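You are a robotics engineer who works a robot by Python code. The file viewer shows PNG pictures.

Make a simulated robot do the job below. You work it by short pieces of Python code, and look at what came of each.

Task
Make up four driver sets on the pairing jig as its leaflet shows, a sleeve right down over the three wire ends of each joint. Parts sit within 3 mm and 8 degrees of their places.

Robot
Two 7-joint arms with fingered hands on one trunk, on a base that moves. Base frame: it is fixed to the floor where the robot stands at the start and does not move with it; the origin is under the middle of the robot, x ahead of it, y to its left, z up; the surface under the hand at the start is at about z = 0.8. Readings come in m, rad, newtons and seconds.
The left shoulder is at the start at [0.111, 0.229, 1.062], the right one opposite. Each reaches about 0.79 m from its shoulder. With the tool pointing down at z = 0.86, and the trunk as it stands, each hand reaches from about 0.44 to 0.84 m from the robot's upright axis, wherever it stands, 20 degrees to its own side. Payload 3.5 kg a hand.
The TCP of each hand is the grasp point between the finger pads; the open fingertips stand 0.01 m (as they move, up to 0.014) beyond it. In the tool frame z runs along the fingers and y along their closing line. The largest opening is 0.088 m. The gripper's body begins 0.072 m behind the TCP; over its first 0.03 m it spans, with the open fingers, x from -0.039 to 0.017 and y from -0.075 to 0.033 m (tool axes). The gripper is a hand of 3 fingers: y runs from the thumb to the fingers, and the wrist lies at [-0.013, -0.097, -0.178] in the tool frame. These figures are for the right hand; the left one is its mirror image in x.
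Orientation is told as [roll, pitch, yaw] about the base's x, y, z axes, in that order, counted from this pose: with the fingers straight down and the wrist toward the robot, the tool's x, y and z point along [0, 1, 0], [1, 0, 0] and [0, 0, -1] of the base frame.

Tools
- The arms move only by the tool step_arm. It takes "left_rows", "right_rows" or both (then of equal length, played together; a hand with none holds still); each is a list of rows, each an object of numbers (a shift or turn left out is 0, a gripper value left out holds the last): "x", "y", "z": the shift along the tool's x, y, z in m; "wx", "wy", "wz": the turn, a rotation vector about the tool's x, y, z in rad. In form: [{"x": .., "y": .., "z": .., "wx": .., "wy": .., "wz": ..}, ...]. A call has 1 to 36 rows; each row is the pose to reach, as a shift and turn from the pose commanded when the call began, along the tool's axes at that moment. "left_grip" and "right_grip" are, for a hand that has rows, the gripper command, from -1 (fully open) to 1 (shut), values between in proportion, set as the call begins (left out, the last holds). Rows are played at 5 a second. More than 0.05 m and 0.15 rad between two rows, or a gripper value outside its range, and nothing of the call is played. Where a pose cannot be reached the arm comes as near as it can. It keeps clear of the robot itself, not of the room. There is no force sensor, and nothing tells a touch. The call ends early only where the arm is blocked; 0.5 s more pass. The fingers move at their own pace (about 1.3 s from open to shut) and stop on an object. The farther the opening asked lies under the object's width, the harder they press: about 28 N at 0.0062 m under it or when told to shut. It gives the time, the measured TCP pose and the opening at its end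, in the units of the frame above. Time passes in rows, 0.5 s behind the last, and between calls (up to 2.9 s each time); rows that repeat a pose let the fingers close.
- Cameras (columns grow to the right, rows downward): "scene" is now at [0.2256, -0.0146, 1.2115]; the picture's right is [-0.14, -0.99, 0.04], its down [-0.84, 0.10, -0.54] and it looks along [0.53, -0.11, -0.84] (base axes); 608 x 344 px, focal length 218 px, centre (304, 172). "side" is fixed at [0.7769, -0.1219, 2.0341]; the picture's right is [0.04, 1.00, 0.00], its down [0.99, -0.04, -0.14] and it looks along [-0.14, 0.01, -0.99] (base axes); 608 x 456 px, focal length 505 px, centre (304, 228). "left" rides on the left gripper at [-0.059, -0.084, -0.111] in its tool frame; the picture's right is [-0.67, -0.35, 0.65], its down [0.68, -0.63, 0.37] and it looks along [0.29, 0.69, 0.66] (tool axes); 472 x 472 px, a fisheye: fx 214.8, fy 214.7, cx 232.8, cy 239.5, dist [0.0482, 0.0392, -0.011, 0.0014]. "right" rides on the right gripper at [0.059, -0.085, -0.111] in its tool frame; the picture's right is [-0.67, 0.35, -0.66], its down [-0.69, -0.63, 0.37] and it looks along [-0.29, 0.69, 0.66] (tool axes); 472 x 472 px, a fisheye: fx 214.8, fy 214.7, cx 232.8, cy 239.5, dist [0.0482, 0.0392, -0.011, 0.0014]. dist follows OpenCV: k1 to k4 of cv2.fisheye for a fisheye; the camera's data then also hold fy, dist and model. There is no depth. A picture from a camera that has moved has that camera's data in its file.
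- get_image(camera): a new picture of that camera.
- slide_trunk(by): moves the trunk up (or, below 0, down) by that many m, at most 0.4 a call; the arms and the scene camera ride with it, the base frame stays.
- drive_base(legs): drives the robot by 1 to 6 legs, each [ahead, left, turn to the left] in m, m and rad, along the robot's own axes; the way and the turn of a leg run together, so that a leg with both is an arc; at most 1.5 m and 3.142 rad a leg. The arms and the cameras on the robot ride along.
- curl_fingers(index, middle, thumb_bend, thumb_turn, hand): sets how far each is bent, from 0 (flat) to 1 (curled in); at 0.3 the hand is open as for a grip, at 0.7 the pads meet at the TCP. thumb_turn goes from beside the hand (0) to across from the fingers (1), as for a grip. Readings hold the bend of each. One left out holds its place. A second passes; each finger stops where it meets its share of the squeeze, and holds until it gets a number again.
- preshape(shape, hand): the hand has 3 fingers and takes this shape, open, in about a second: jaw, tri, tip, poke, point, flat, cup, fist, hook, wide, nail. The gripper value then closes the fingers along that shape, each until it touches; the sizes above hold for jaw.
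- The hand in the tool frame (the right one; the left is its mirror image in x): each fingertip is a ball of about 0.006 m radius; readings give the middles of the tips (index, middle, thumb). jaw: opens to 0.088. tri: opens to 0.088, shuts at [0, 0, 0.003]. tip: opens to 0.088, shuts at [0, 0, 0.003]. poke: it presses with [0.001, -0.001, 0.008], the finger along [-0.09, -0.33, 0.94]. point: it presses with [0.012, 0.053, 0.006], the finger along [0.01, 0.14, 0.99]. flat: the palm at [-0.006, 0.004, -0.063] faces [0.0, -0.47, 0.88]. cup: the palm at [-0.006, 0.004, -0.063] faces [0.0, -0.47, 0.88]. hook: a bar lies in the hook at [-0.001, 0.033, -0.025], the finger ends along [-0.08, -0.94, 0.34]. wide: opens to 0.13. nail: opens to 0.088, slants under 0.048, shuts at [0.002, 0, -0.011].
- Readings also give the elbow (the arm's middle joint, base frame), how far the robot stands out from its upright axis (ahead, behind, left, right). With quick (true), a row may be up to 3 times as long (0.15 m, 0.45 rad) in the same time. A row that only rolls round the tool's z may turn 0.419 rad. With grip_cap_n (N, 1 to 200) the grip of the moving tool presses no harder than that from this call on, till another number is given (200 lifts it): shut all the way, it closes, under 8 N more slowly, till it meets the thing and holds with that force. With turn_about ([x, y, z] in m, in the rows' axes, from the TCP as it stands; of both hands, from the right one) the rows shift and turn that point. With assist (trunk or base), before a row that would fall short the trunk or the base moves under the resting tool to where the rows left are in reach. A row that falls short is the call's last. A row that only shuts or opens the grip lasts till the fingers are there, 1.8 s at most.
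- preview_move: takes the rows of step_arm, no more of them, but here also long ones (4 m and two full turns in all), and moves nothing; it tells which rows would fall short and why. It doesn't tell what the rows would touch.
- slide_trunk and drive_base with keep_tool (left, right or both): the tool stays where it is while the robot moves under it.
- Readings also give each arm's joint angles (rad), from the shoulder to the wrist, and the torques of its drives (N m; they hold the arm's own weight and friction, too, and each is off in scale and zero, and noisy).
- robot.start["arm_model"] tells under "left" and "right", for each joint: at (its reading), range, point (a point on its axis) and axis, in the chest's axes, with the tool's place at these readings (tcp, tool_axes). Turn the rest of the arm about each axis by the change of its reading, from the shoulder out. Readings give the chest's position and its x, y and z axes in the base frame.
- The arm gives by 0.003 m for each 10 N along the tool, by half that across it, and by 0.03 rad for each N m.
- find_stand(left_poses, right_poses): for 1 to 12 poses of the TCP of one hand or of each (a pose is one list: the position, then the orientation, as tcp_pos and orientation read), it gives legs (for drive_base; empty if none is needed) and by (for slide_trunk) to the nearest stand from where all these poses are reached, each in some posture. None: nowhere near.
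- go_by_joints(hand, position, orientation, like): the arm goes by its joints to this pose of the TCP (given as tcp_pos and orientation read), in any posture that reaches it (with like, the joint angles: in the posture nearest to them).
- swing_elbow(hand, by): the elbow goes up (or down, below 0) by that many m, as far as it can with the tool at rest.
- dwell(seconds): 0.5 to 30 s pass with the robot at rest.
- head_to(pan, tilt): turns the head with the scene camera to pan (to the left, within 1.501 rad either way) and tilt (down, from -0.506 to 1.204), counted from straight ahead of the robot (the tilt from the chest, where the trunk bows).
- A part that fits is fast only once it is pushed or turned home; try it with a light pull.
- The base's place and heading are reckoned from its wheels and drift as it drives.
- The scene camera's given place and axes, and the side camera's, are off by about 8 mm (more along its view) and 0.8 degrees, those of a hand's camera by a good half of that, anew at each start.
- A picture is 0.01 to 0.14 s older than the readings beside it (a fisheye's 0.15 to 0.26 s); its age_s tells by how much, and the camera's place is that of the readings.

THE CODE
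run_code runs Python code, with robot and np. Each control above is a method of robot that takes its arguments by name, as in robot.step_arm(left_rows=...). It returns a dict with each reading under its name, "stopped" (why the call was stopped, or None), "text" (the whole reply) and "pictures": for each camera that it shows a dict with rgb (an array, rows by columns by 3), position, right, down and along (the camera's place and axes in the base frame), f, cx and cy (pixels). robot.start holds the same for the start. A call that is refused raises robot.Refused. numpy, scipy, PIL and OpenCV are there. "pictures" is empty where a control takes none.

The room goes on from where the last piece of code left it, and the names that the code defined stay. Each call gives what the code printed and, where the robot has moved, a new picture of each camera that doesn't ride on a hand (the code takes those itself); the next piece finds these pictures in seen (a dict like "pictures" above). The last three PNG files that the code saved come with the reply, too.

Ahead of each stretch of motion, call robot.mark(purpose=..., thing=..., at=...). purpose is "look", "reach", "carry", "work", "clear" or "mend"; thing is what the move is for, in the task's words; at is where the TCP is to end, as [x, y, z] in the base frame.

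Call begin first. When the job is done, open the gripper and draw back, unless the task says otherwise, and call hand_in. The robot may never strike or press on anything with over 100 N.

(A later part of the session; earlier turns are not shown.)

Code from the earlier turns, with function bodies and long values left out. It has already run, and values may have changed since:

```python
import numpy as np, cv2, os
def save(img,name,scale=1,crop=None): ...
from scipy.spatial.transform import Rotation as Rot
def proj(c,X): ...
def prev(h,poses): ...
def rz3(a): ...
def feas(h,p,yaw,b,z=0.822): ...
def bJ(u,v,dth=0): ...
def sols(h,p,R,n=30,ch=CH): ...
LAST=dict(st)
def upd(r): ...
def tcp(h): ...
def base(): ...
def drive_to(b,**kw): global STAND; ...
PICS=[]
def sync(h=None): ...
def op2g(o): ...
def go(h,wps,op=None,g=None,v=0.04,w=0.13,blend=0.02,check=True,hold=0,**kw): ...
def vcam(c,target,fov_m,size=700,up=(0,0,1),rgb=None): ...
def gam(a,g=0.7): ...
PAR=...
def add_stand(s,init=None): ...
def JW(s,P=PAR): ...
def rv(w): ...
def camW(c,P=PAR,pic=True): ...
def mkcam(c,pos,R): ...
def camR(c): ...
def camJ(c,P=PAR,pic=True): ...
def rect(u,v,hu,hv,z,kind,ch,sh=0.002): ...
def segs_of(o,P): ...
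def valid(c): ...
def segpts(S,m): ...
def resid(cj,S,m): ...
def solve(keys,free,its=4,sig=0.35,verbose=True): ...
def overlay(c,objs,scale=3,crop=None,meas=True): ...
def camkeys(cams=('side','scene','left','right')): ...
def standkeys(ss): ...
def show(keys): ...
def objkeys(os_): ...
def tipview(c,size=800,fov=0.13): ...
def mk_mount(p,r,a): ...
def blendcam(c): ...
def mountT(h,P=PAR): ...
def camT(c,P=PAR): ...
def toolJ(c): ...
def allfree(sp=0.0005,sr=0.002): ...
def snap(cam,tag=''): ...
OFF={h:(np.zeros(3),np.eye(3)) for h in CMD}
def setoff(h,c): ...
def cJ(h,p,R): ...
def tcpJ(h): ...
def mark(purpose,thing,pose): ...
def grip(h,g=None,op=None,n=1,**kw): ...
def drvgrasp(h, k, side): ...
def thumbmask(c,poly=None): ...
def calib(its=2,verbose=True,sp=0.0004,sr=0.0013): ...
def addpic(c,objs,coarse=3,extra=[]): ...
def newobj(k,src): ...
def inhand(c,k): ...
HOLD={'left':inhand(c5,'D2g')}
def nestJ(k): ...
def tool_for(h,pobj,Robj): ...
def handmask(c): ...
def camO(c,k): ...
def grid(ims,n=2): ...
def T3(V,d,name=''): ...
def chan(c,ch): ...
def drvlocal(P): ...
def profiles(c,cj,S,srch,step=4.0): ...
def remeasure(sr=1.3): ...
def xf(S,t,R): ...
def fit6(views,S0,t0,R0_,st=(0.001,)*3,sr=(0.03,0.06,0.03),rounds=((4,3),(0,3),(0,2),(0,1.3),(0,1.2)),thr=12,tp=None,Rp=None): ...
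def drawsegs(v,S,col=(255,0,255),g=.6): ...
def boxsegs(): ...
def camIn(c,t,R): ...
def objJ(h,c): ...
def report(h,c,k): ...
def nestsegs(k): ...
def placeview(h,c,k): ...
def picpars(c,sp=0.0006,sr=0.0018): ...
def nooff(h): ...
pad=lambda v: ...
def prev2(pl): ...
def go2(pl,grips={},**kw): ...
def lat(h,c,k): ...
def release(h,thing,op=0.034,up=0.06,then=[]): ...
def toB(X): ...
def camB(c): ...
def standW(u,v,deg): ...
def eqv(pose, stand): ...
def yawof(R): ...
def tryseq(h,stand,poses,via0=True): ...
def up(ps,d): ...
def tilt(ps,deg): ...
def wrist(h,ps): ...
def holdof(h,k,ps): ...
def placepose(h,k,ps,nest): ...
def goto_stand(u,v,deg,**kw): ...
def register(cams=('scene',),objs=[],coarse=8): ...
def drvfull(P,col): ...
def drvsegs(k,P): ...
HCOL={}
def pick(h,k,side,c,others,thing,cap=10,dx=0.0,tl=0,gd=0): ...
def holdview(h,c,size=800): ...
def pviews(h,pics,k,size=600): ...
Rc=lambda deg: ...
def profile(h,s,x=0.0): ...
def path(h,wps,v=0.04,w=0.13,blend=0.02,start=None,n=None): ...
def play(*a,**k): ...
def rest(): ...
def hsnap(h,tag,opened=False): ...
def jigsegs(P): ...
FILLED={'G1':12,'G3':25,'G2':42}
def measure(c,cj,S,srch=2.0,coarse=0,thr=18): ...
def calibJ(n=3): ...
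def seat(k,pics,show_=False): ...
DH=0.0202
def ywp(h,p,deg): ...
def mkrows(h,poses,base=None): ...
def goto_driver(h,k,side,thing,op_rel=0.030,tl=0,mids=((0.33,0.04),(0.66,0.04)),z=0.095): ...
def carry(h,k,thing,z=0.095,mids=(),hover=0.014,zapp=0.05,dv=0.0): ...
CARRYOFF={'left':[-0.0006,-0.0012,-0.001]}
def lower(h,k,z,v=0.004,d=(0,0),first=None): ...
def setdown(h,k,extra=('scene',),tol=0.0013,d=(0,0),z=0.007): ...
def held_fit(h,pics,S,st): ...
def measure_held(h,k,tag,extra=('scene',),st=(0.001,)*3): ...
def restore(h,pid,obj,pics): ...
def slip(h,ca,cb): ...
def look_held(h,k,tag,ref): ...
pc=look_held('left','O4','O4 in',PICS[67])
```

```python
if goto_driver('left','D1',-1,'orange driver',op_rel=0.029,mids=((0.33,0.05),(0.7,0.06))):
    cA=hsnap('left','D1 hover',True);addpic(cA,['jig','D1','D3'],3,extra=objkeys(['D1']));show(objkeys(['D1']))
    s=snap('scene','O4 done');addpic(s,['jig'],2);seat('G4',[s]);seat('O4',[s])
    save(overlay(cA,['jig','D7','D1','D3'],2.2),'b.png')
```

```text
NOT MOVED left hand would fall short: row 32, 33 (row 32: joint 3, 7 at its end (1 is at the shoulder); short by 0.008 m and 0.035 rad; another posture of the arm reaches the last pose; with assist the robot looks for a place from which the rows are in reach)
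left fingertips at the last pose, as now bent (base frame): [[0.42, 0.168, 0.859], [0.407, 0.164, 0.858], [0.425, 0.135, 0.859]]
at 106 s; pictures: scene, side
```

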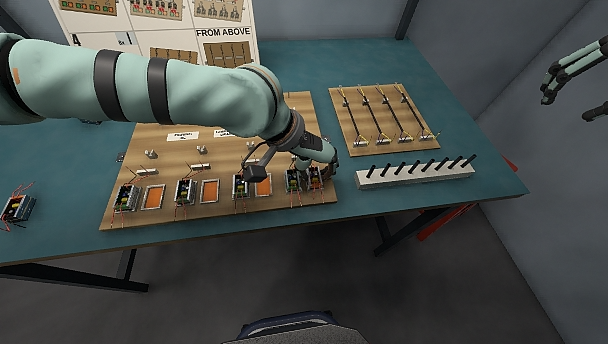

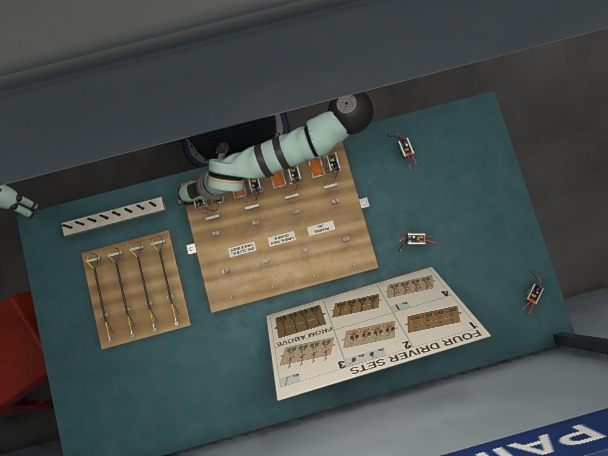

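```python
if goto_driver('left','D1',-1,'orange driver',op_rel=0.029,tl=7,mids=((0.33,0.05),(0.7,0.07))):
    cA=hsnap('left','D1 hover',True);addpic(cA,['jig','D1','D3'],3,extra=objkeys(['D1']));show(objkeys(['D1']))
    s=snap('scene','O4 done');addpic(s,['jig'],2);seat('G4',[s]);seat('O4',[s])
    save(overlay(cA,['jig','D7','D1','D3'],2.2),'b.png')
```

```text
left t 108.1 tcp [ 0.5241 -0.368   0.8602] ori [ 0.013 -0.002 -1.389] err mm [0.4 1.9 1.9] rot mrad [-5.  3.  3.] open 0.029
left t 114.0 tcp [0.4182 0.1521 0.8629] ori [0.127 0.003 1.878] err mm [-2.1  1.3  1.5] rot mrad [-4.  4.  2.] open 0.0434
71 D1 hover {'jig': (3, 0.04), 'D1': (42, 0.05)} [-0.05  0.25 -0.19  0.34 -0.11 -0.23]
D1_0=-106.01(1.16) D1_1=358.69(0.60) D1_2=-3050.61(5.61)
72 O4 done {'jig': (251, 0.08)} [ 0.31 -0.35  0.34  0.04  0.57  0.21]
fit6 n 24 med 0.1 dx [-0.37 -0.05  0.16  3.59 -1.83 -9.85] sig [ 1.29  0.28  2.25 18.08 14.78  7.48]
G4 top centre rel. nest mm [-0.37 -0.05 20.66] rpy deg [ 0.21 -0.1  -0.56] black [-71.4  12.5] red [-71.5 -11.4]
fit6 n 24 med 0.16 dx [ 0.01  0.02  0.57 -4.97 -3.46 -4.31] sig [ 1.31  0.47  2.25 18.51 16.1   9.1 ]
O4 top centre rel. nest mm [ 0.01  0.02 21.07] rpy deg [-0.28 -0.2  -0.25] black [-70.7  10.8] red [-70.9 -13.2]
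at 114 s; pictures: scene, side, b.png
```

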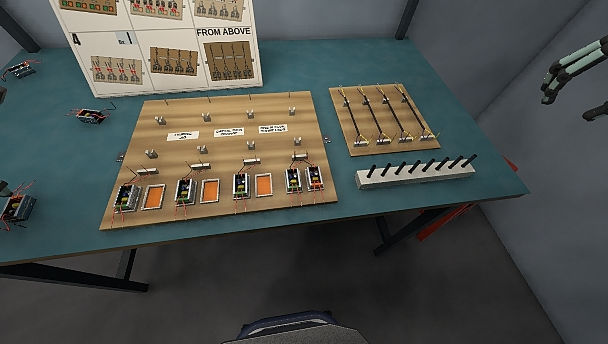

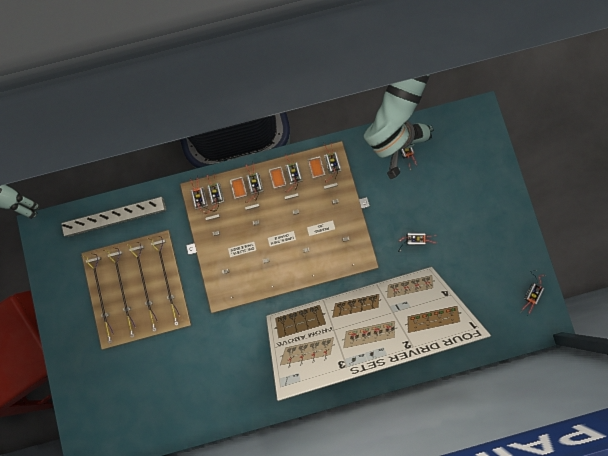

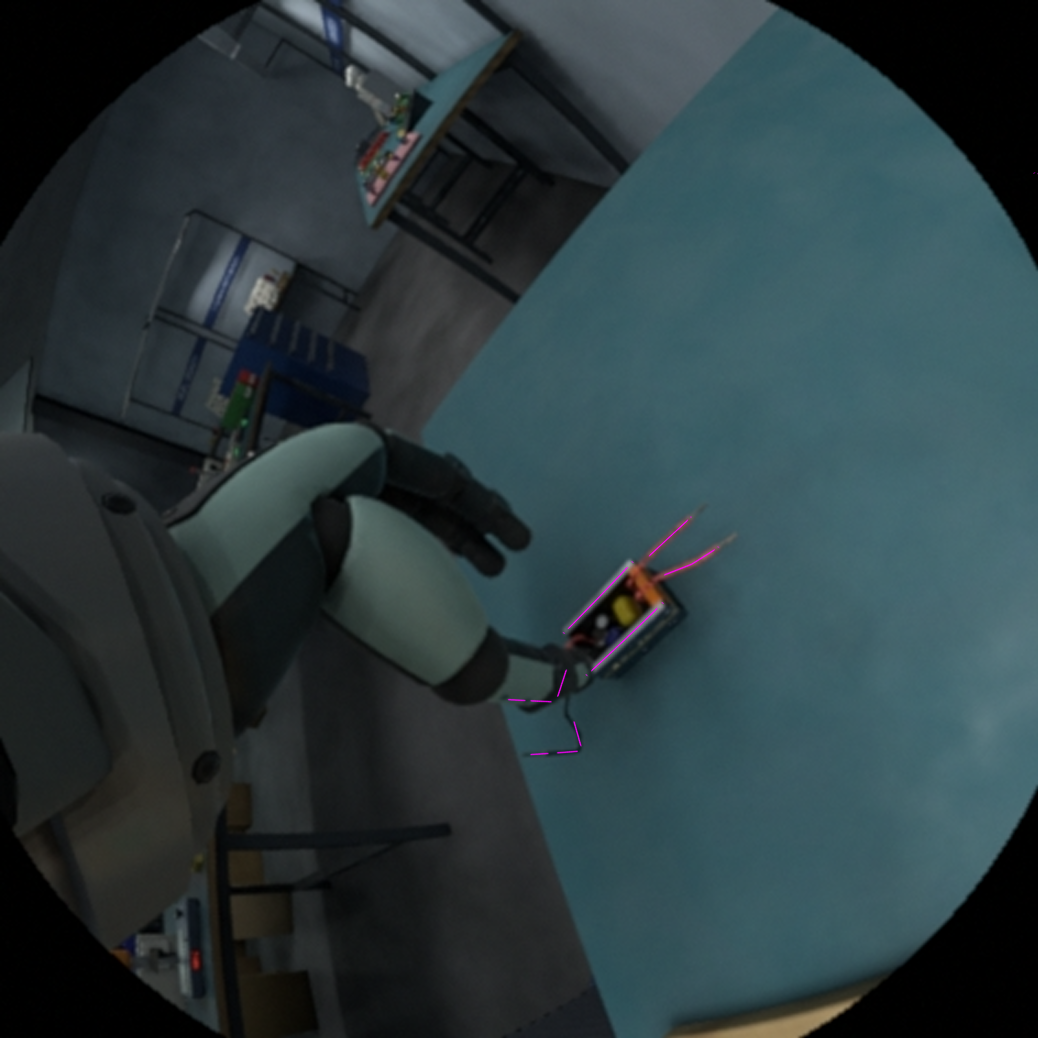

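```python
def carry(h,k,thing,z=0.095,mids=(),hover=0.014,zapp=0.05,dv=0.0,lift=(0,0)):
    p,R=toolJ(PICS[[c['id'] for c in PICS if c['cam']==h][-1]]);pt,Rt=tool_for(h,nestJ(k)+[0,dv,DH+hover],np.eye(3))
    y0=yawof(R);y1=yawof(Rt);print('yaw',np.degrees([y0,y1]))
    wps=[cJ(h,p+[0,0,0.03],R)]
    wps.append(cJ(h,np.r_[p[:2]+lift,z-0.02],rz3((y1-y0)*0.04)@R))
    for f,du in mids or((0.33,0.03),(0.66,0.04)):
        q=p+(pt-p)*f;wps.append(cJ(h,[q[0]+du,q[1],z+0.005],rz3((y1-y0)*f)@R))
    nooff(h);OFF[h]=(np.array(CARRYOFF.get(h,[0,0,0.])),np.eye(3));T=cJ(h,pt,Rt);wps+=[up(T,zapp+0.005)];mark('carry',thing,cJ(h,*up((pt,Rt),-hover)))
    pa=path(h,wps,blend=0.025,w=0.135);pb=path(h,[T],v=0.018,start=pa[-1])
    return go2({h:pa+pb})
cB=pick('left','D1',-1,cA,[],'orange driver',tl=7)
FILLED['O3']=len(PICS)
if cB:
    HOLD['left']=fit6([(cB,camT(cB))],drvfull(PAR,'O'),*HOLD['left'],st=(0.0007,)*3,sr=(0.015,0.015,0.06))
    if carry('left','O3','orange driver',dv=-0.0045,lift=(0.015,0),mids=((0.33,0.06),(0.66,0.05))):
        pc=measure_held('left','O3','O3 hover');save(pviews('left',pc,'O3',800),'a.png')
```

```text
offset mm [ 2.5 -0.7 -0.8] mrad [ 2.7 -3.6 -2.5]
left t 115.5 tcp [0.4224 0.1527 0.8151] ori [ 0.115 -0.005  1.878] err mm [-0.1  2.3 -0.6] rot mrad [ 4. -2.  2.] open 0.0434
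left t 117.0 tcp [0.4223 0.1527 0.8153] ori [ 0.116 -0.003  1.878] err mm [-0.2  2.3 -0.4] rot mrad [ 2. -1.  2.] open 0.0237
[[-0.005, 0.0149, 0.003], [0.0078, 0.0158, 0.0036], [0.0, -0.0202, 0.0024]]
73 D1 gripped {'D1g': (42, 0.11)} [-0.01  0.    0.38  0.84  0.1   0.01]
hold [ 0.0031 -0.0015 -0.003 ] [-179.6336   -6.6044    0.0433]
offset mm [ 0.8 -1.9  0.1] mrad [-5.5  1.  -0.8]
fit6 n 43 med 0.1 dx [ 0.06 -0.1  -0.1   4.91 -4.04  3.18] sig [0.23 0.27 0.31 7.35 7.16 5.43]
yaw [ 95.1146 -90.1372]
left t 124.5 tcp [ 0.501  -0.2769  0.841 ] ori [ 0.108 -0.013 -1.351] err mm [0.3 2.1 0.6] rot mrad [-2.  3.  5.] open 0.0213
74 O3 hover {'jig': (158, 0.09)} [ 0.38 -0.57 -0.15 -0.49 -0.62 -1.33]
75 O3 hover {'jig': (175, 0.08)} [ 0.32 -0.39  0.22  0.26  0.34  0.24]
fit6 n 42 med 0.09 dx [  0.31  -0.22  -0.28   9.92 -20.22 -23.97] sig [0.25 0.3  0.34 7.3  9.15 6.46]
fit6 n 57 med 0.09 dx [  0.37  -0.26  -0.33   9.85 -19.62 -24.22] sig [0.16 0.15 0.19 6.56 6.11 3.91]
driver bottom rel. nest mm [ 0.71 -5.03 13.41] rpy deg [ 0.42 -0.95 -1.31]
offset mm [-0.7 -0.8 -0.8] mrad [ 3.3 -2.3 -1.5]
at 125 s; pictures: scene, side, a.png
```

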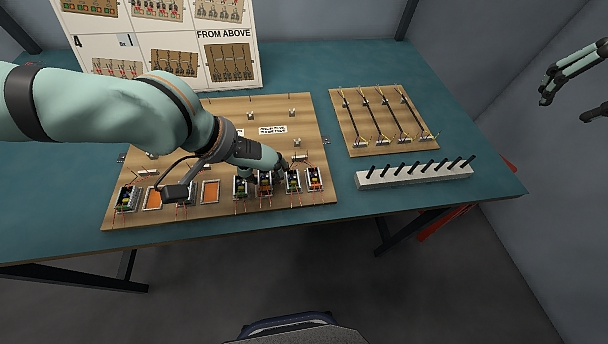

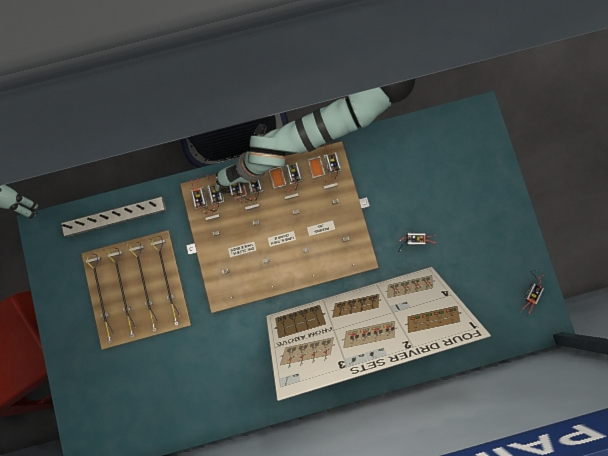

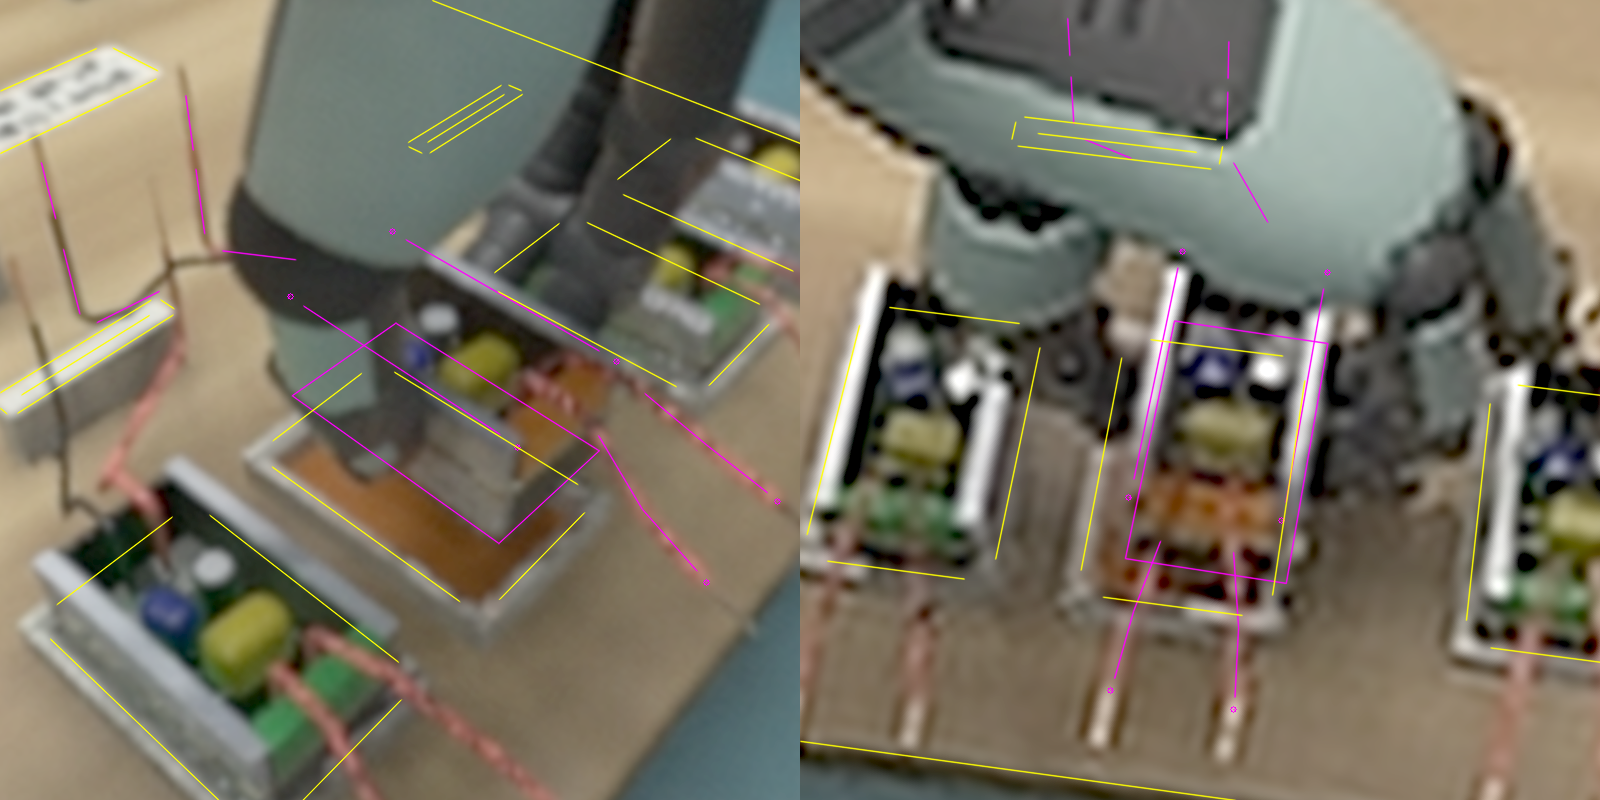

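```python
def setdown(h,k,ref,tol=0.0013,d=(0,0),z=0.007):
    T=cJ(h,*tool_for(h,nestJ(k)+[d[0],d[1],DH+z],np.eye(3)))
    if not go(h,[up(T,0.002),T],v=0.003,blend=0): return
    pc=look_held(h,k,k+' low',ref);e=lat(h,pc[0],k);ims=[pviews(h,pc,k)];ok=False
    if np.abs(e[:2]).max()<tol and lower(h,k,-0.001,0.003):
        pc=look_held(h,k,k+' in',pc[0]);ims.append(pviews(h,pc,k));ok=lat(h,pc[0],k)[2]<0.001
    save(np.vstack(ims),'a.png');return ok
print(setdown('left','O3',pc[0],d=(-0.0002,-0.0008)))
```

```text
left t 126.1 tcp [ 0.4979 -0.2735  0.8343] ori [ 0.098 -0.02  -1.333] err mm [-1.3  1.4  0.2] rot mrad [-1. -4.  0.] open 0.0213
76 O3 low {'jig': (151, 0.11)} [ 1.13  0.48  0.18  0.81  0.78 -2.45]
77 O3 low {'jig': (175, 0.08)} [ 0.38 -0.33  0.29  0.04  0.48  0.3 ]
slip px [(0.2, 1.0, 0.96), (0.2, 0.6, 0.95), (0.0, 0.0, 1.0), (0.2, -0.2, 0.99)]
driver bottom rel. nest mm [-0.41 -0.55  6.81] rpy deg [ 0.05 -0.34 -0.29]
offset mm [-0.3 -1.  -0.5] mrad [1.1 3.4 3.6]
left t 127.8 tcp [ 0.5005 -0.2724  0.8267] ori [ 0.09  -0.018 -1.328] err mm [0.9 1.9 0.4] rot mrad [ 1. -1. -0.] open 0.0214
78 O3 in {'jig': (146, 0.11)} [ 0.3   0.35  0.62  0.28  1.22 -1.52]
79 O3 in {'jig': (181, 0.07)} [ 0.29 -0.36  0.18  0.25  0.34  0.18]
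slip px [(0.2, -0.6, 0.97), (0.0, -0.2, 0.72), (1.6, -0.2, 0.99), (0.0, 0.8, 0.97)]
driver bottom rel. nest mm [0.53 0.35 0.06] rpy deg [0.14 0.21 0.12]
offset mm [-0.8 -1.4 -1.6] mrad [-0.5 -0.8  1.5]
True
at 128 s; pictures: scene, side, a.png
```

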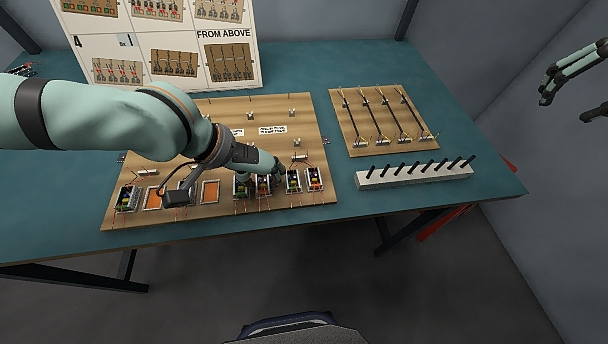

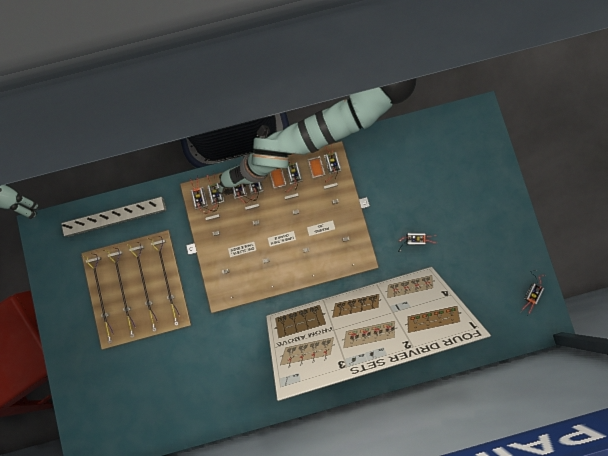

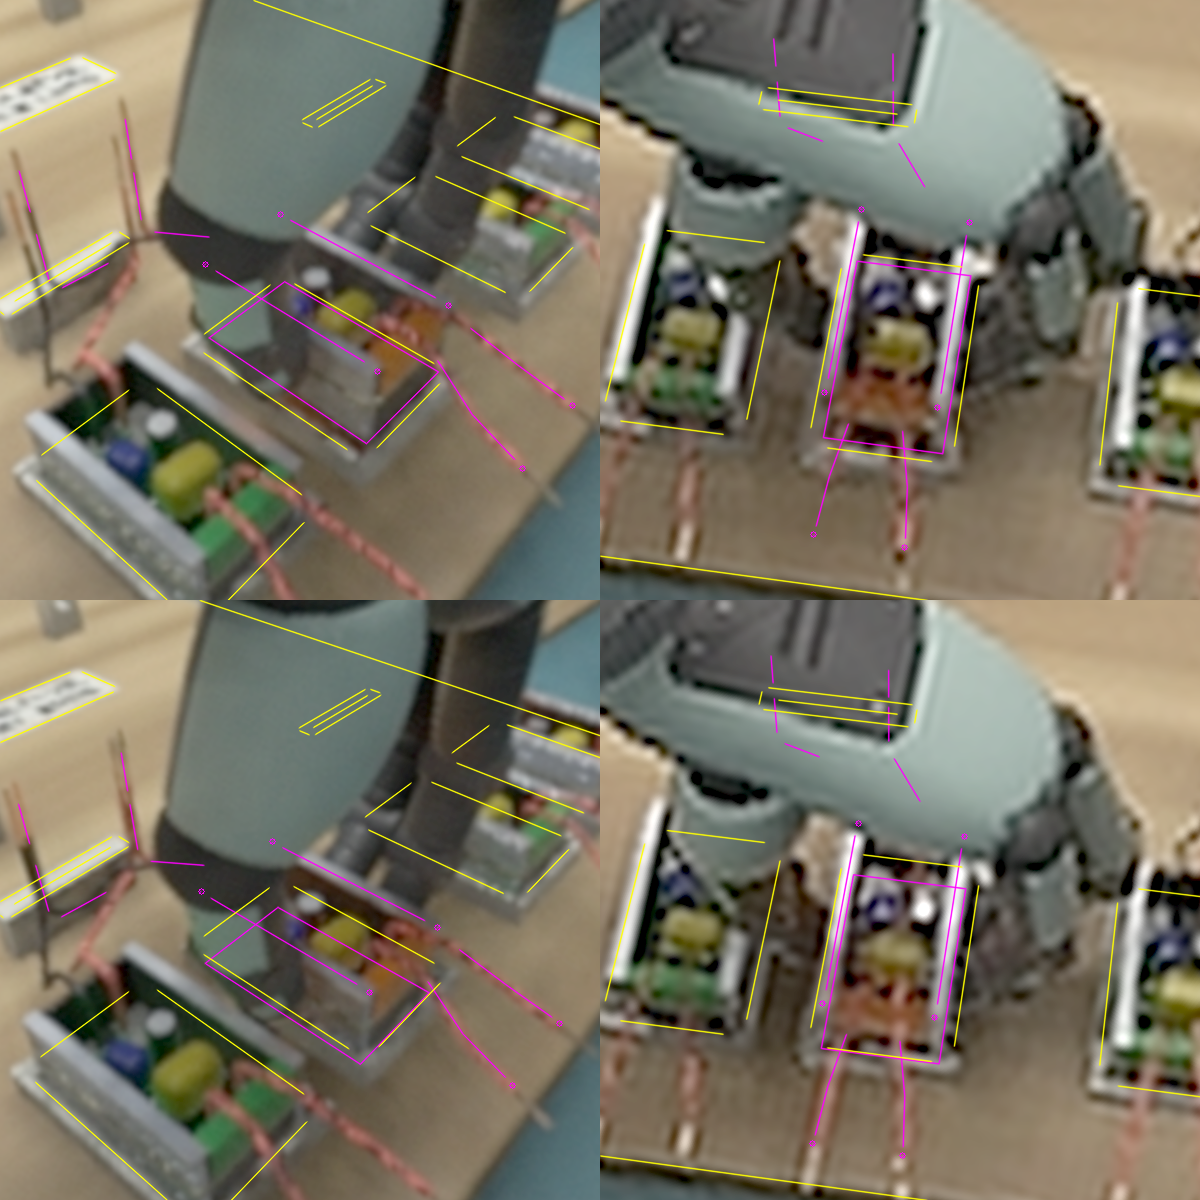

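```python
g3=tilt(drvgrasp('left','D3',1),12);pp=placepose('left','D3',g3,'O1')
print(tryseq('left',(-0.5694,-0.0743,-0.55),[up(g3,0.06),g3,up(g3,0.06),up(pp,0.07),pp]))
if goto_driver('left','D3',1,'orange driver',op_rel=0.029,tl=12,mids=((0.33,0.0),(0.7,0.0))):
    cA=hsnap('left','D3 hover',True);addpic(cA,['jig','D3'],3,extra=objkeys(['D3']));show(objkeys(['D3']))
    s=snap('scene','O3 done');addpic(s,['jig'],2);seat('G3',[s]);seat('O3',[s])
    save(overlay(cA,['jig','D7','D3'],2.2),'b.png')
```

```text
(True, 'every row is in reach\nleft fingertips at the last pose, as now bent (base frame): [[0.462, -0.06, 0.825], [0.448, -0.062, 0.828], [0.463, -0.093, 0.827]]')
left t 129.8 tcp [ 0.5012 -0.2742  0.8568] ori [ 0.09  -0.018 -1.327] err mm [1.6 0.1 0.5] rot mrad [ 1. -1.  1.] open 0.0286
left t 133.9 tcp [0.6484 0.1578 0.8603] ori [ 0.209 -0.002 -0.06 ] err mm [-2.2  0.4 -1.1] rot mrad [-1. -2. -1.] open 0.043
80 D3 hover {'jig': (40, 0.08), 'D3': (34, 0.07)} [-0.29  1.04  0.03 -0.22 -0.85  0.6 ]
D3_0=121.17(0.52) D3_1=317.14(0.35) D3_2=-1848.98(7.22)
81 O3 done {'jig': (237, 0.08)} [ 0.3  -0.33  0.25 -0.03  0.43  0.5 ]
fit6 n 26 med 0.16 dx [ 0.01 -0.62  0.68  8.39 -3.11  4.49] sig [ 1.26  0.47  2.16 17.99 14.48  8.09]
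G3 top centre rel. nest mm [ 0.01 -0.62 21.18] rpy deg [ 0.48 -0.18  0.26] black [-70.9  12.4] red [-70.7 -11.4]
fit6 n 24 med 0.1 dx [-0.27  0.35  0.2   1.9  -0.53  8.8 ] sig [ 1.28  0.29  2.24 17.83 15.46  6.93]
O3 top centre rel. nest mm [-0.27  0.35 20.7 ] rpy deg [ 0.11 -0.03  0.5 ] black [-71.3  11.6] red [-71.3 -12.4]
at 134 s; pictures: scene, side, b.png
```

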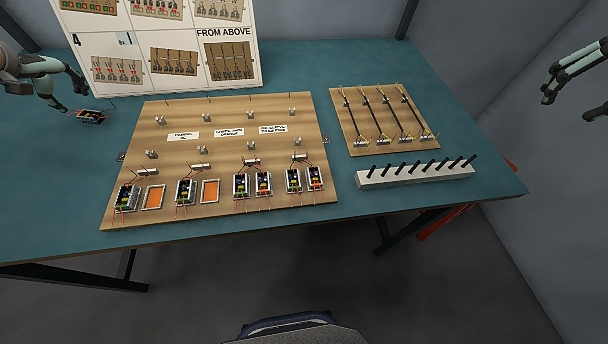

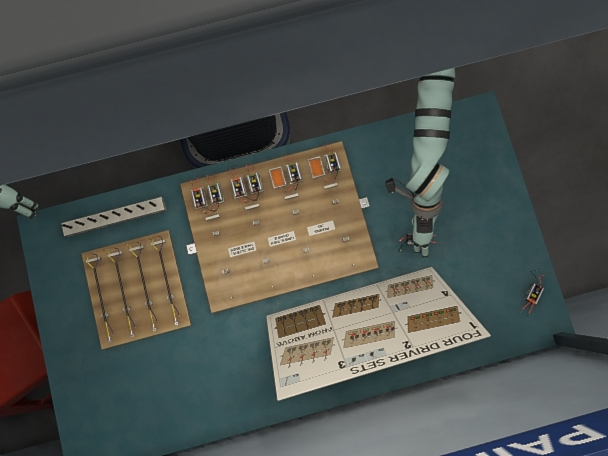

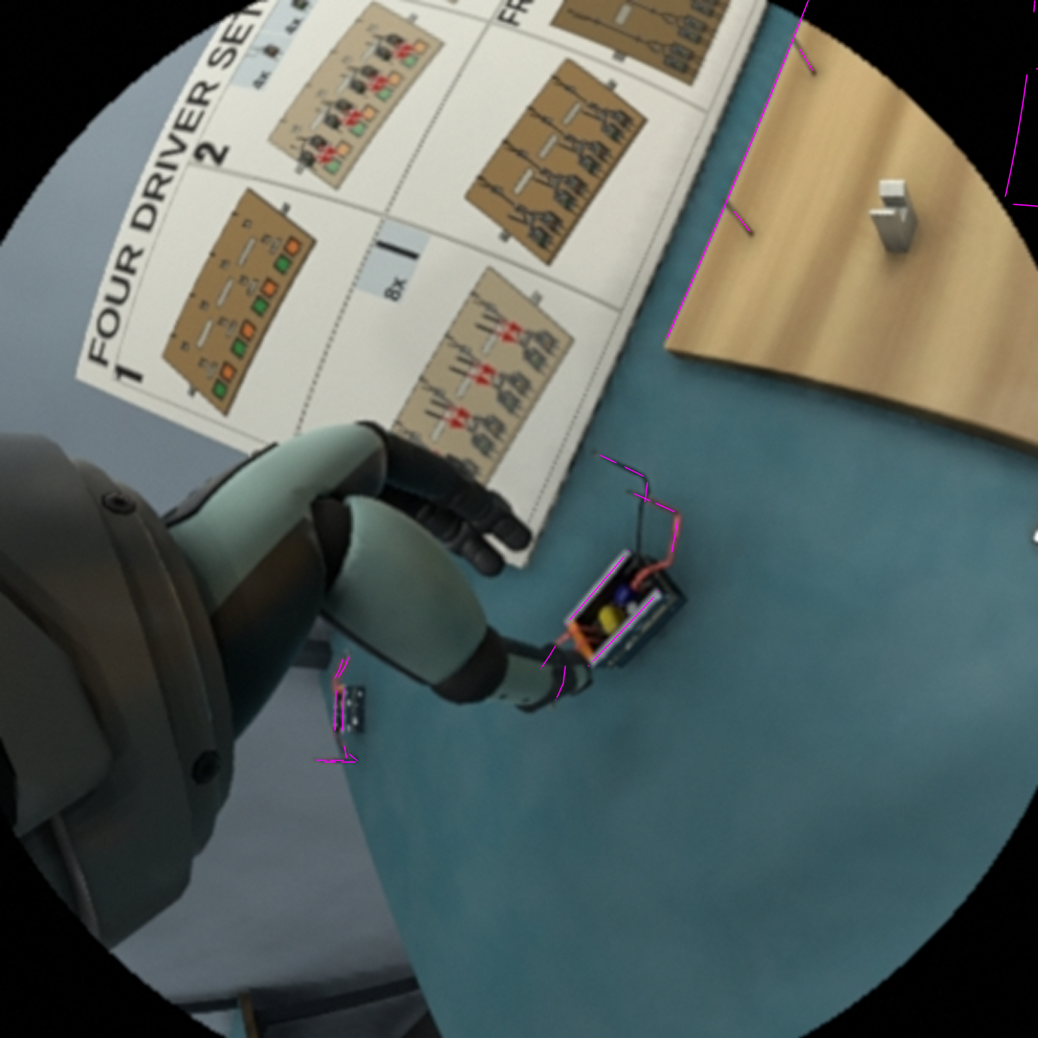

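```python
cL=cA
cB=pick('left','D3',1,cA,['jig'],'orange driver',tl=12,gd=-0.0003)
FILLED['O1']=len(PICS)
if cB:
    HOLD['left']=fit6([(cB,camT(cB))],drvfull(PAR,'O'),*HOLD['left'],st=(0.0007,)*3,sr=(0.015,0.015,0.06))
    CARRYOFF={'left':[0.001,0.0005,-0.0005]}
    if carry('left','O1','orange driver',dv=-0.0045,z=0.09,lift=(-0.01,0),mids=((0.4,0.01),(0.75,0.02)),zapp=0.04):
        pc=measure_held('left','O1','O1 hover');save(pviews('left',pc,'O1',800),'a.png')
```

```text
offset mm [ 1.7 -1.2  0.5] mrad [0.1 2.3 1.8]
left t 135.7 tcp [0.6524 0.1573 0.8183] ori [ 0.21   0.003 -0.058] err mm [0.  1.  1.1] rot mrad [1. 1. 1.] open 0.043
left t 137.2 tcp [0.6527 0.1577 0.8178] ori [ 0.21   0.003 -0.058] err mm [0.3 1.4 0.6] rot mrad [1. 1. 1.] open 0.0204
[[-0.006, 0.0141, 0.0045], [0.0087, 0.015, 0.0031], [0.0004, -0.019, 0.002]]
82 D3 gripped {'jig': (36, 0.06), 'D3g': (33, 0.16)} [-0.52  0.36 -0.27 -1.18 -0.73 -0.43]
hold [ 0.0006 -0.0024 -0.001 ] [-179.7665   11.9269 -178.9259]
offset mm [ 0.4 -1.7 -0.7] mrad [ 1.3  2.1 -0.2]
fit6 n 36 med 0.07 dx [ -0.08   0.02   0.07 -17.02   7.97   5.32] sig [0.17 0.31 0.32 7.79 5.38 4.5 ]
yaw [-15.8262  90.7499]
left t 142.8 tcp [ 0.4614 -0.0764  0.8438] ori [ 0.202 -0.016  1.797] err mm [-0.2  1.1  0.7] rot mrad [-1.  2. -4.] open 0.0183
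83 O1 hover {'jig': (124, 0.06)} [ 0.12 -0.55 -0.05 -0.1   0.18 -0.63]
84 O1 hover {'jig': (183, 0.1)} [ 0.35  0.1   0.22 -0.59  0.47 -0.2 ]
fit6 n 35 med 0.1 dx [ 0.72 -0.04 -1.14 -6.2  20.46 -2.23] sig [0.19 0.38 0.38 9.03 5.96 4.65]
fit6 n 58 med 0.14 dx [ 0.94 -0.5  -0.67 -4.74 18.44 -2.85] sig [0.11 0.21 0.25 8.64 5.32 3.98]
driver bottom rel. nest mm [ 1.51 -4.49 13.26] rpy deg [-0.18  1.13 -0.4 ]
offset mm [ 0.2 -0.3 -0.4] mrad [-1.3 -1.6  4.2]
at 143 s; pictures: scene, side, a.png
```

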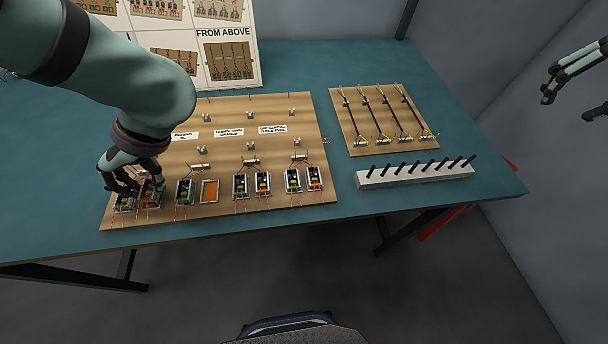

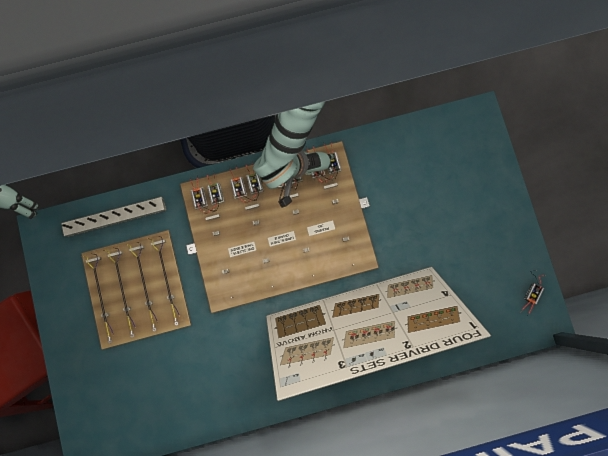

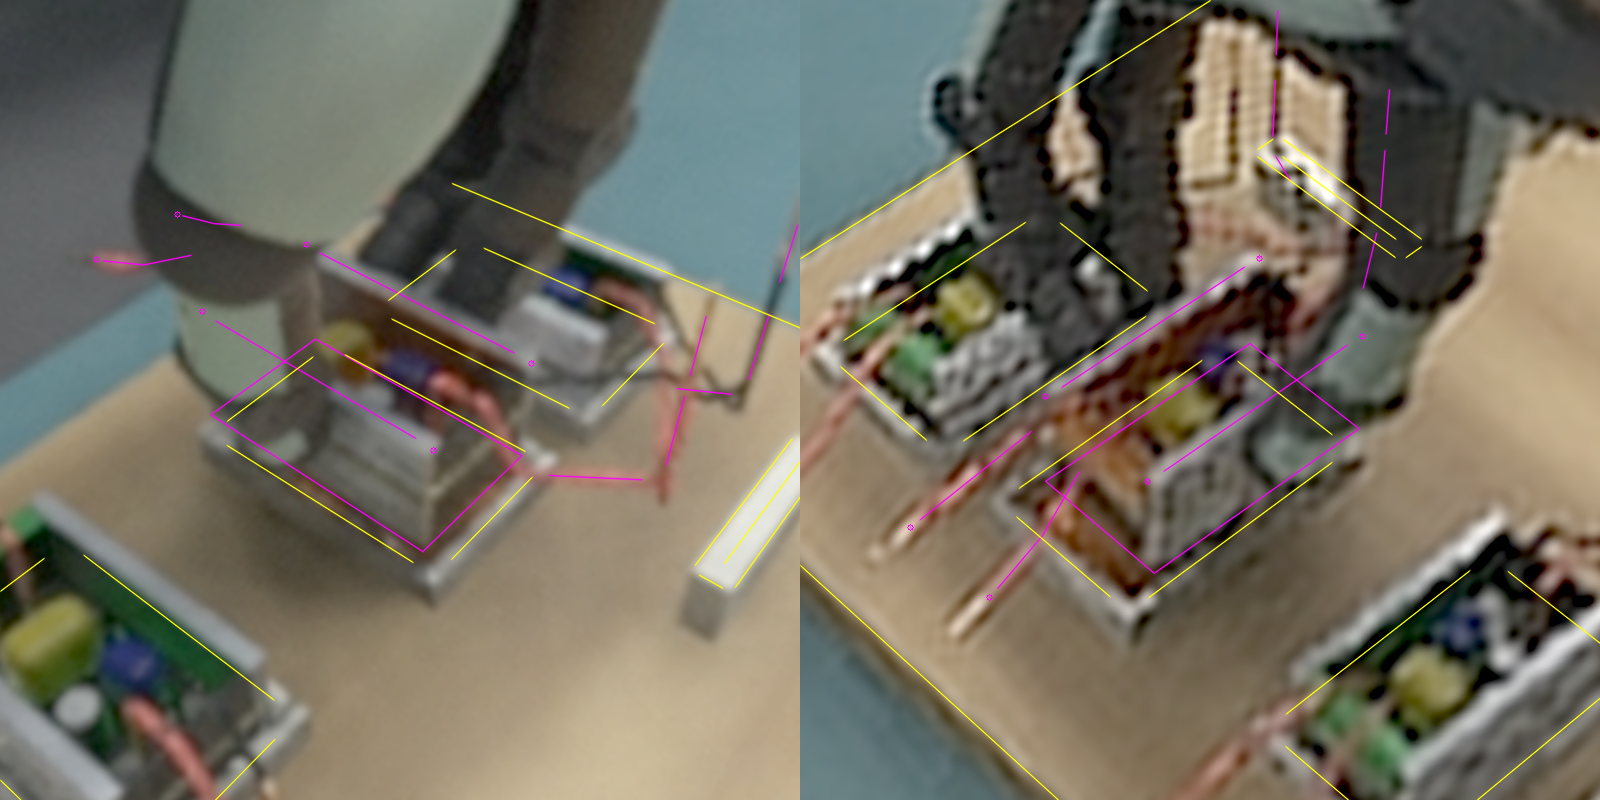

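```python
ref=pc[0]
print(setdown('left','O1',ref,d=(0.0,-0.0005)))
```

```text
left t 144.7 tcp [ 0.4608 -0.0727  0.8392] ori [ 0.185 -0.015  1.806] err mm [1.9 1.4 2.3] rot mrad [-6.  4. -2.] open 0.0182
85 O1 low {'jig': (125, 0.07)} [-0.6  -0.61 -0.38  0.42  0.96 -0.99]
86 O1 low {'jig': (179, 0.09)} [ 0.35  0.1   0.26 -0.5   0.48 -0.25]
slip px [(-0.6, 0.6, 0.93), (0.0, 0.2, 0.99)]
driver bottom rel. nest mm [ 0.18 -0.25  8.06] rpy deg [-0.25  0.25  0.11]
offset mm [-0.  -0.7 -1.5] mrad [ 3.9 -5.   2.2]
NOT MOVED: left hand would fall short: row 3, 4, 5 (row 3: joint 3, 7 at its end (1 is at the shoulder); short by 0.005 m and 0.017 rad; another posture of the arm reaches the last pose; with assist the robot looks for a place from which the rows are in reach)
left fingertips at the last pose, as now bent (base frame): [[0.461, -0.059, 0.824], [0.445, -0.062, 0.827], [0.463, -0.091, 0.826]]
False
at 145 s; pictures: scene, side, a.png
```

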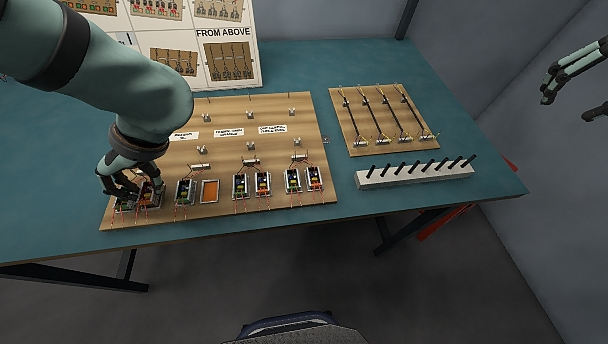

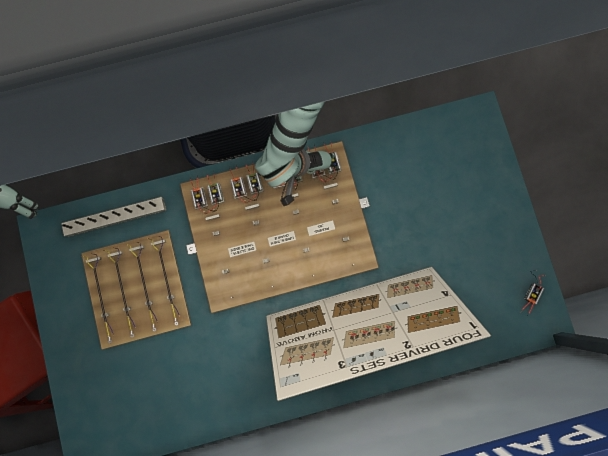

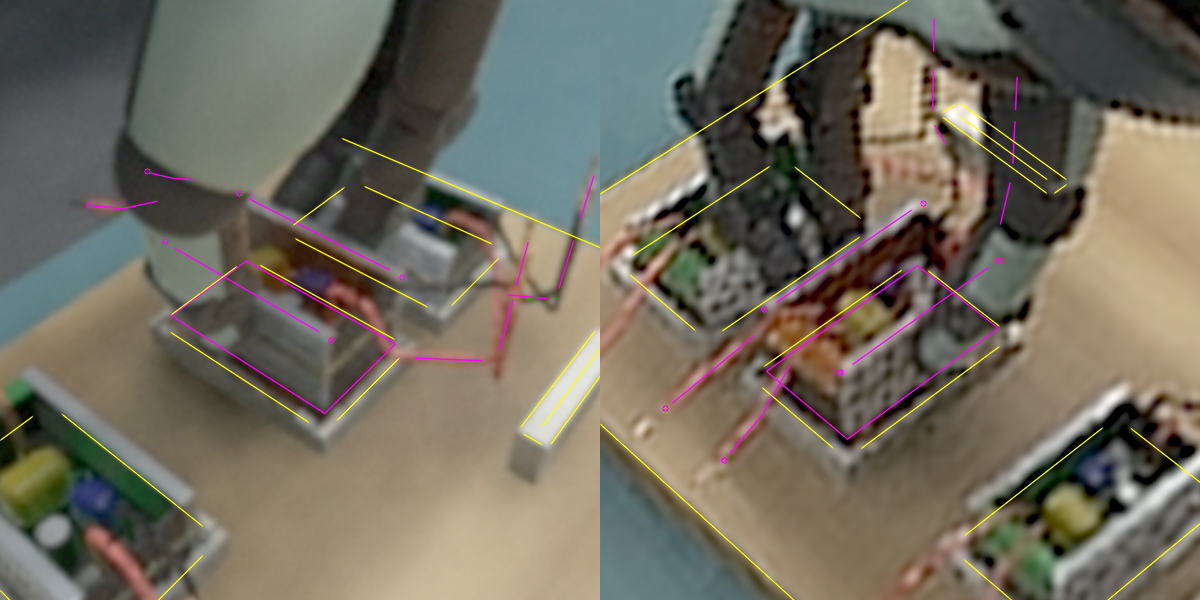

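```python
print(LAST['left_joint angles'],LAST['left_elbow'])
for pit,yw in [(0,0),(0.5,0),(1,0),(1.5,0),(2,0),(1,-0.5),(0,-1)]:
    Ro=Rot.from_euler('xyz',[0,pit,yw],degrees=True).as_matrix()
    T=cJ('left',*tool_for('left',nestJ('O1')+Ro@[0,0,DH]+[0,0,-0.001],Ro))
    t=prev('left',path('left',[up(T,0.007),T],v=0.002,blend=0));print(pit,yw,t[:110].split('\n')[0])
```

```text
[2.608, 0.607, -2.56, 1.953, 2.587, -1.421, 3.018] [0.3526, -0.0743, 1.2494]
0 0 left hand would fall short: row 3, 4, 5, 6 (row 3: joint 3, 7 at its end (1 is at the shoulder); short by 0.00
0.5 0 every row is in reach
1 0 every row is in reach
1.5 0 every row is in reach
2 0 every row is in reach
1 -0.5 every row is in reach
0 -1 every row is in reach
at 145 s; pictures: scene, side
```

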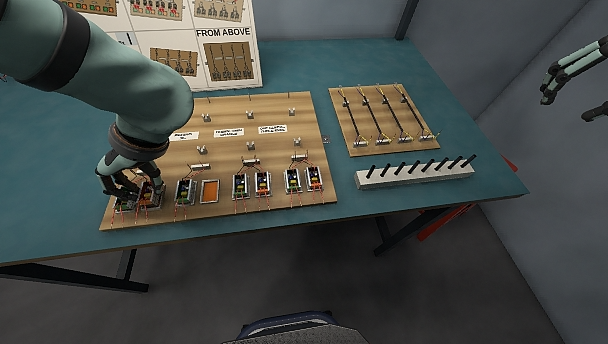

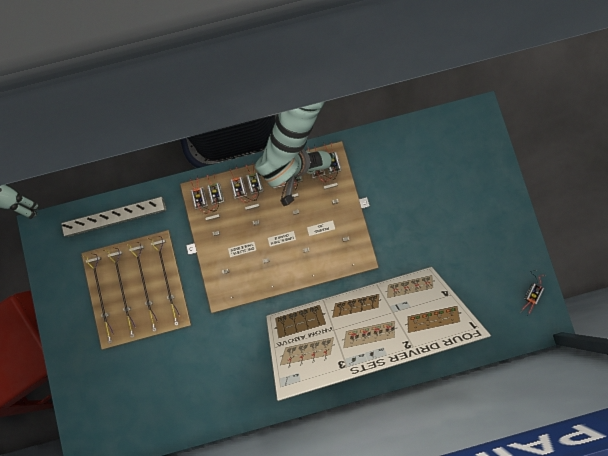

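```python
Ro=Rot.from_euler('xyz',[0,0.9,-0.1],degrees=True).as_matrix()
T=cJ('left',*tool_for('left',nestJ('O1')+Ro@[0,0,DH]+[0,0,-0.001],Ro))
go2({'left':[up(T,0.008)]+path('left',[T],v=0.003,start=up(T,0.008))})
pc=look_held('left','O1','O1 in',PICS[85]);save(pviews('left',pc,'O1',800),'a.png')
```

```text
left t 146.4 tcp [ 0.4604 -0.0726  0.8311] ori [ 0.194 -0.017  1.806] err mm [1.5 1.3 3.3] rot mrad [-7.  1.  2.] open 0.0184
87 O1 in {'jig': (127, 0.07)} [-0.9   0.22  1.07 -1.41  0.5  -0.67]
88 O1 in {'jig': (176, 0.09)} [ 0.31  0.02  0.29 -0.43  0.51 -0.29]
slip px [(-3.4, 0.4, 0.97), (2.0, -0.4, 0.96)]
driver bottom rel. nest mm [ 0.49 -0.01  1.07] rpy deg [-0.03  0.83  0.1 ]
offset mm [-0.5 -0.8 -3.5] mrad [ 4.1 -3.7 -1.3]
at 147 s; pictures: scene, side, a.png
```

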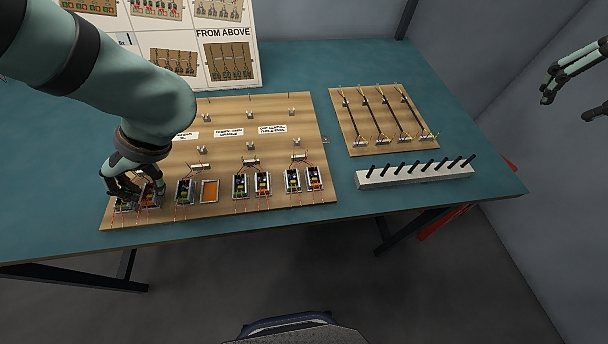

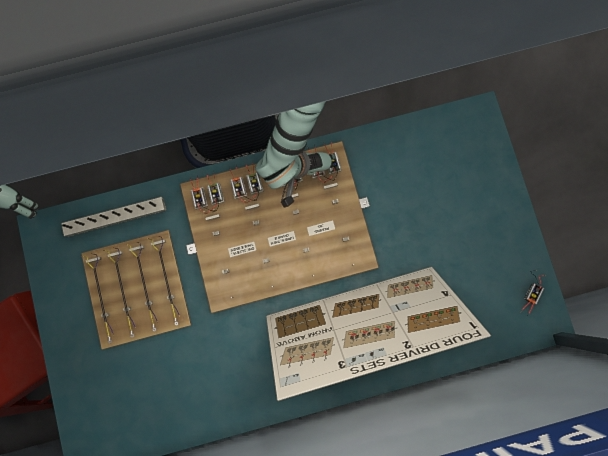

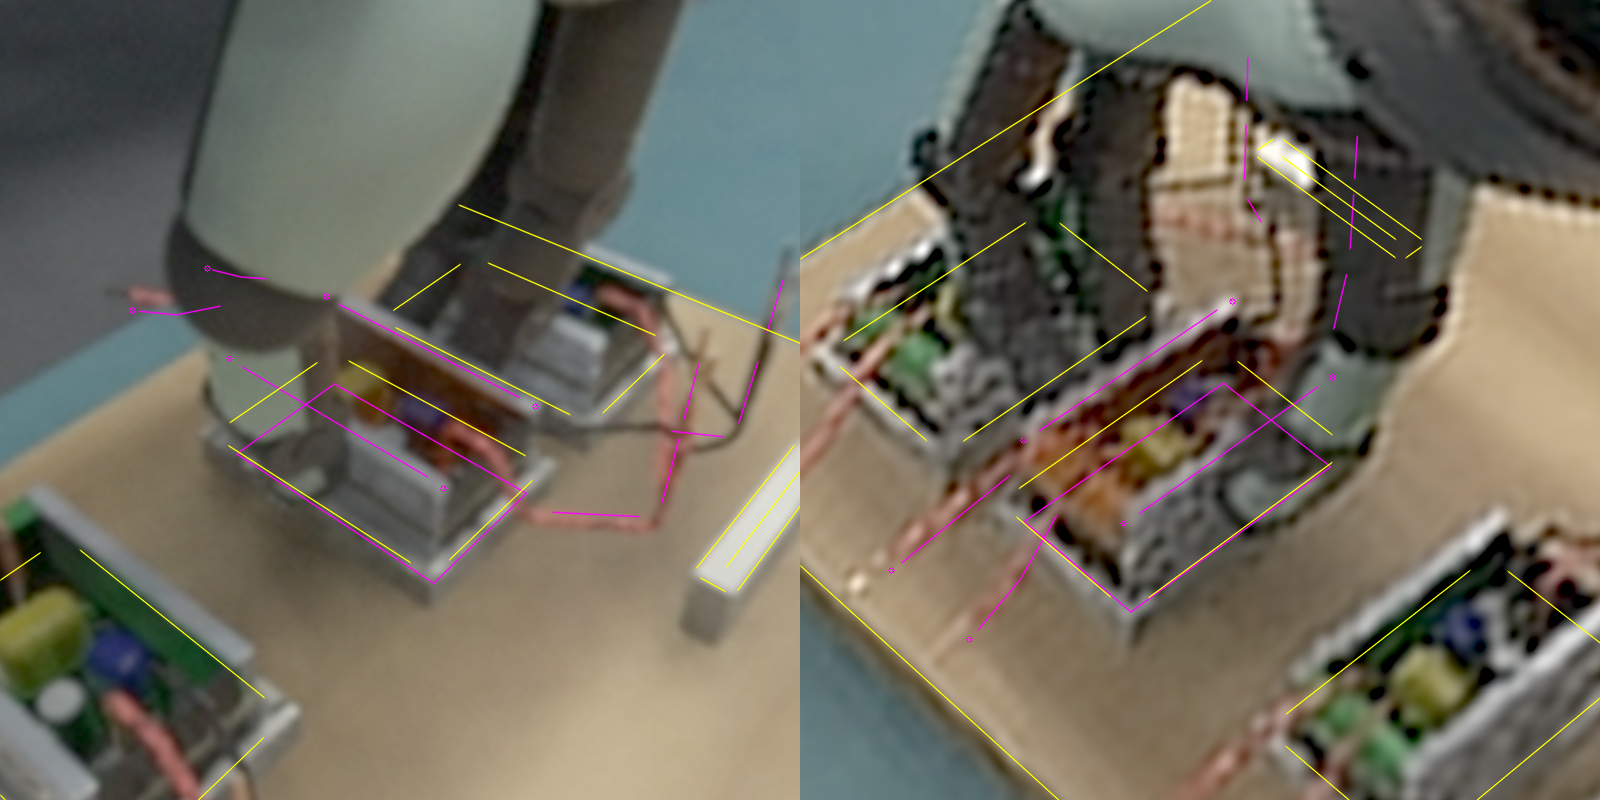

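```python
Hs=HOLD['left']
def drvmid(P,col): S=drvfull(P,col);return S[:12]+[S[12],S[14]]
print([s[2] for s in drvfull(PAR,'O')])
for S in (drvmid(PAR,'O'),drvlocal(PAR)):
    HOLD['left']=(Hs[0],Hs[1]@rv([0,0.045,0]));held_fit('left',pc,S,(0.0007,)*3);report('left',pc[0],'O1')
    p,R=objJ('left',pc[0]);print(np.round([(p+R@np.array([x*0.021,y*0.012,-DH])-nestJ('O1'))*1000 for x,y in[(1,1),(1,-1),(-1,-1),(-1,1)]],1).tolist())
    if len(S)>12: Hk=HOLD['left']
HOLD['left']=Hk
save(pviews('left',pc,'O1',800),'a.png')
```

```text
['r', 'e', 'e', 'r', 'e', 'e', 'w', 'w', 'e', 'w', 'w', 'e', 'w', 'w', 'k', 'k', 'k', 'k']
fit6 n 23 med 0.11 dx [ 0.2   0.44  0.28 -7.95 14.3  -0.16] sig [0.29 0.38 0.43 8.98 8.5  7.2 ]
fit6 n 44 med 0.08 dx [ 0.33  0.27  0.44 -7.43 13.78  0.78] sig [0.18 0.23 0.27 8.51 7.5  6.35]
driver bottom rel. nest mm [-0.34  0.12  1.54] rpy deg [-0.45  4.2   0.14]
[[20.6, 12.2, -0.1], [20.6, -11.8, 0.1], [-21.2, -11.9, 3.2], [-21.3, 12.1, 3.0]]
fit6 n 18 med 0.1 dx [ 0.17  0.45  0.26 -4.54 14.16  1.4 ] sig [0.32 0.39 0.43 9.76 8.54 7.75]
fit6 n 38 med 0.09 dx [ 0.3   0.27  0.44 -3.8  13.71  1.71] sig [0.19 0.23 0.27 9.23 7.73 6.63]
driver bottom rel. nest mm [-0.36  0.19  1.54] rpy deg [-0.24  4.2   0.2 ]
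[[20.5, 12.3, -0.0], [20.6, -11.7, 0.1], [-21.3, -11.9, 3.1], [-21.4, 12.1, 3.0]]
at 147 s; pictures: a.png
```

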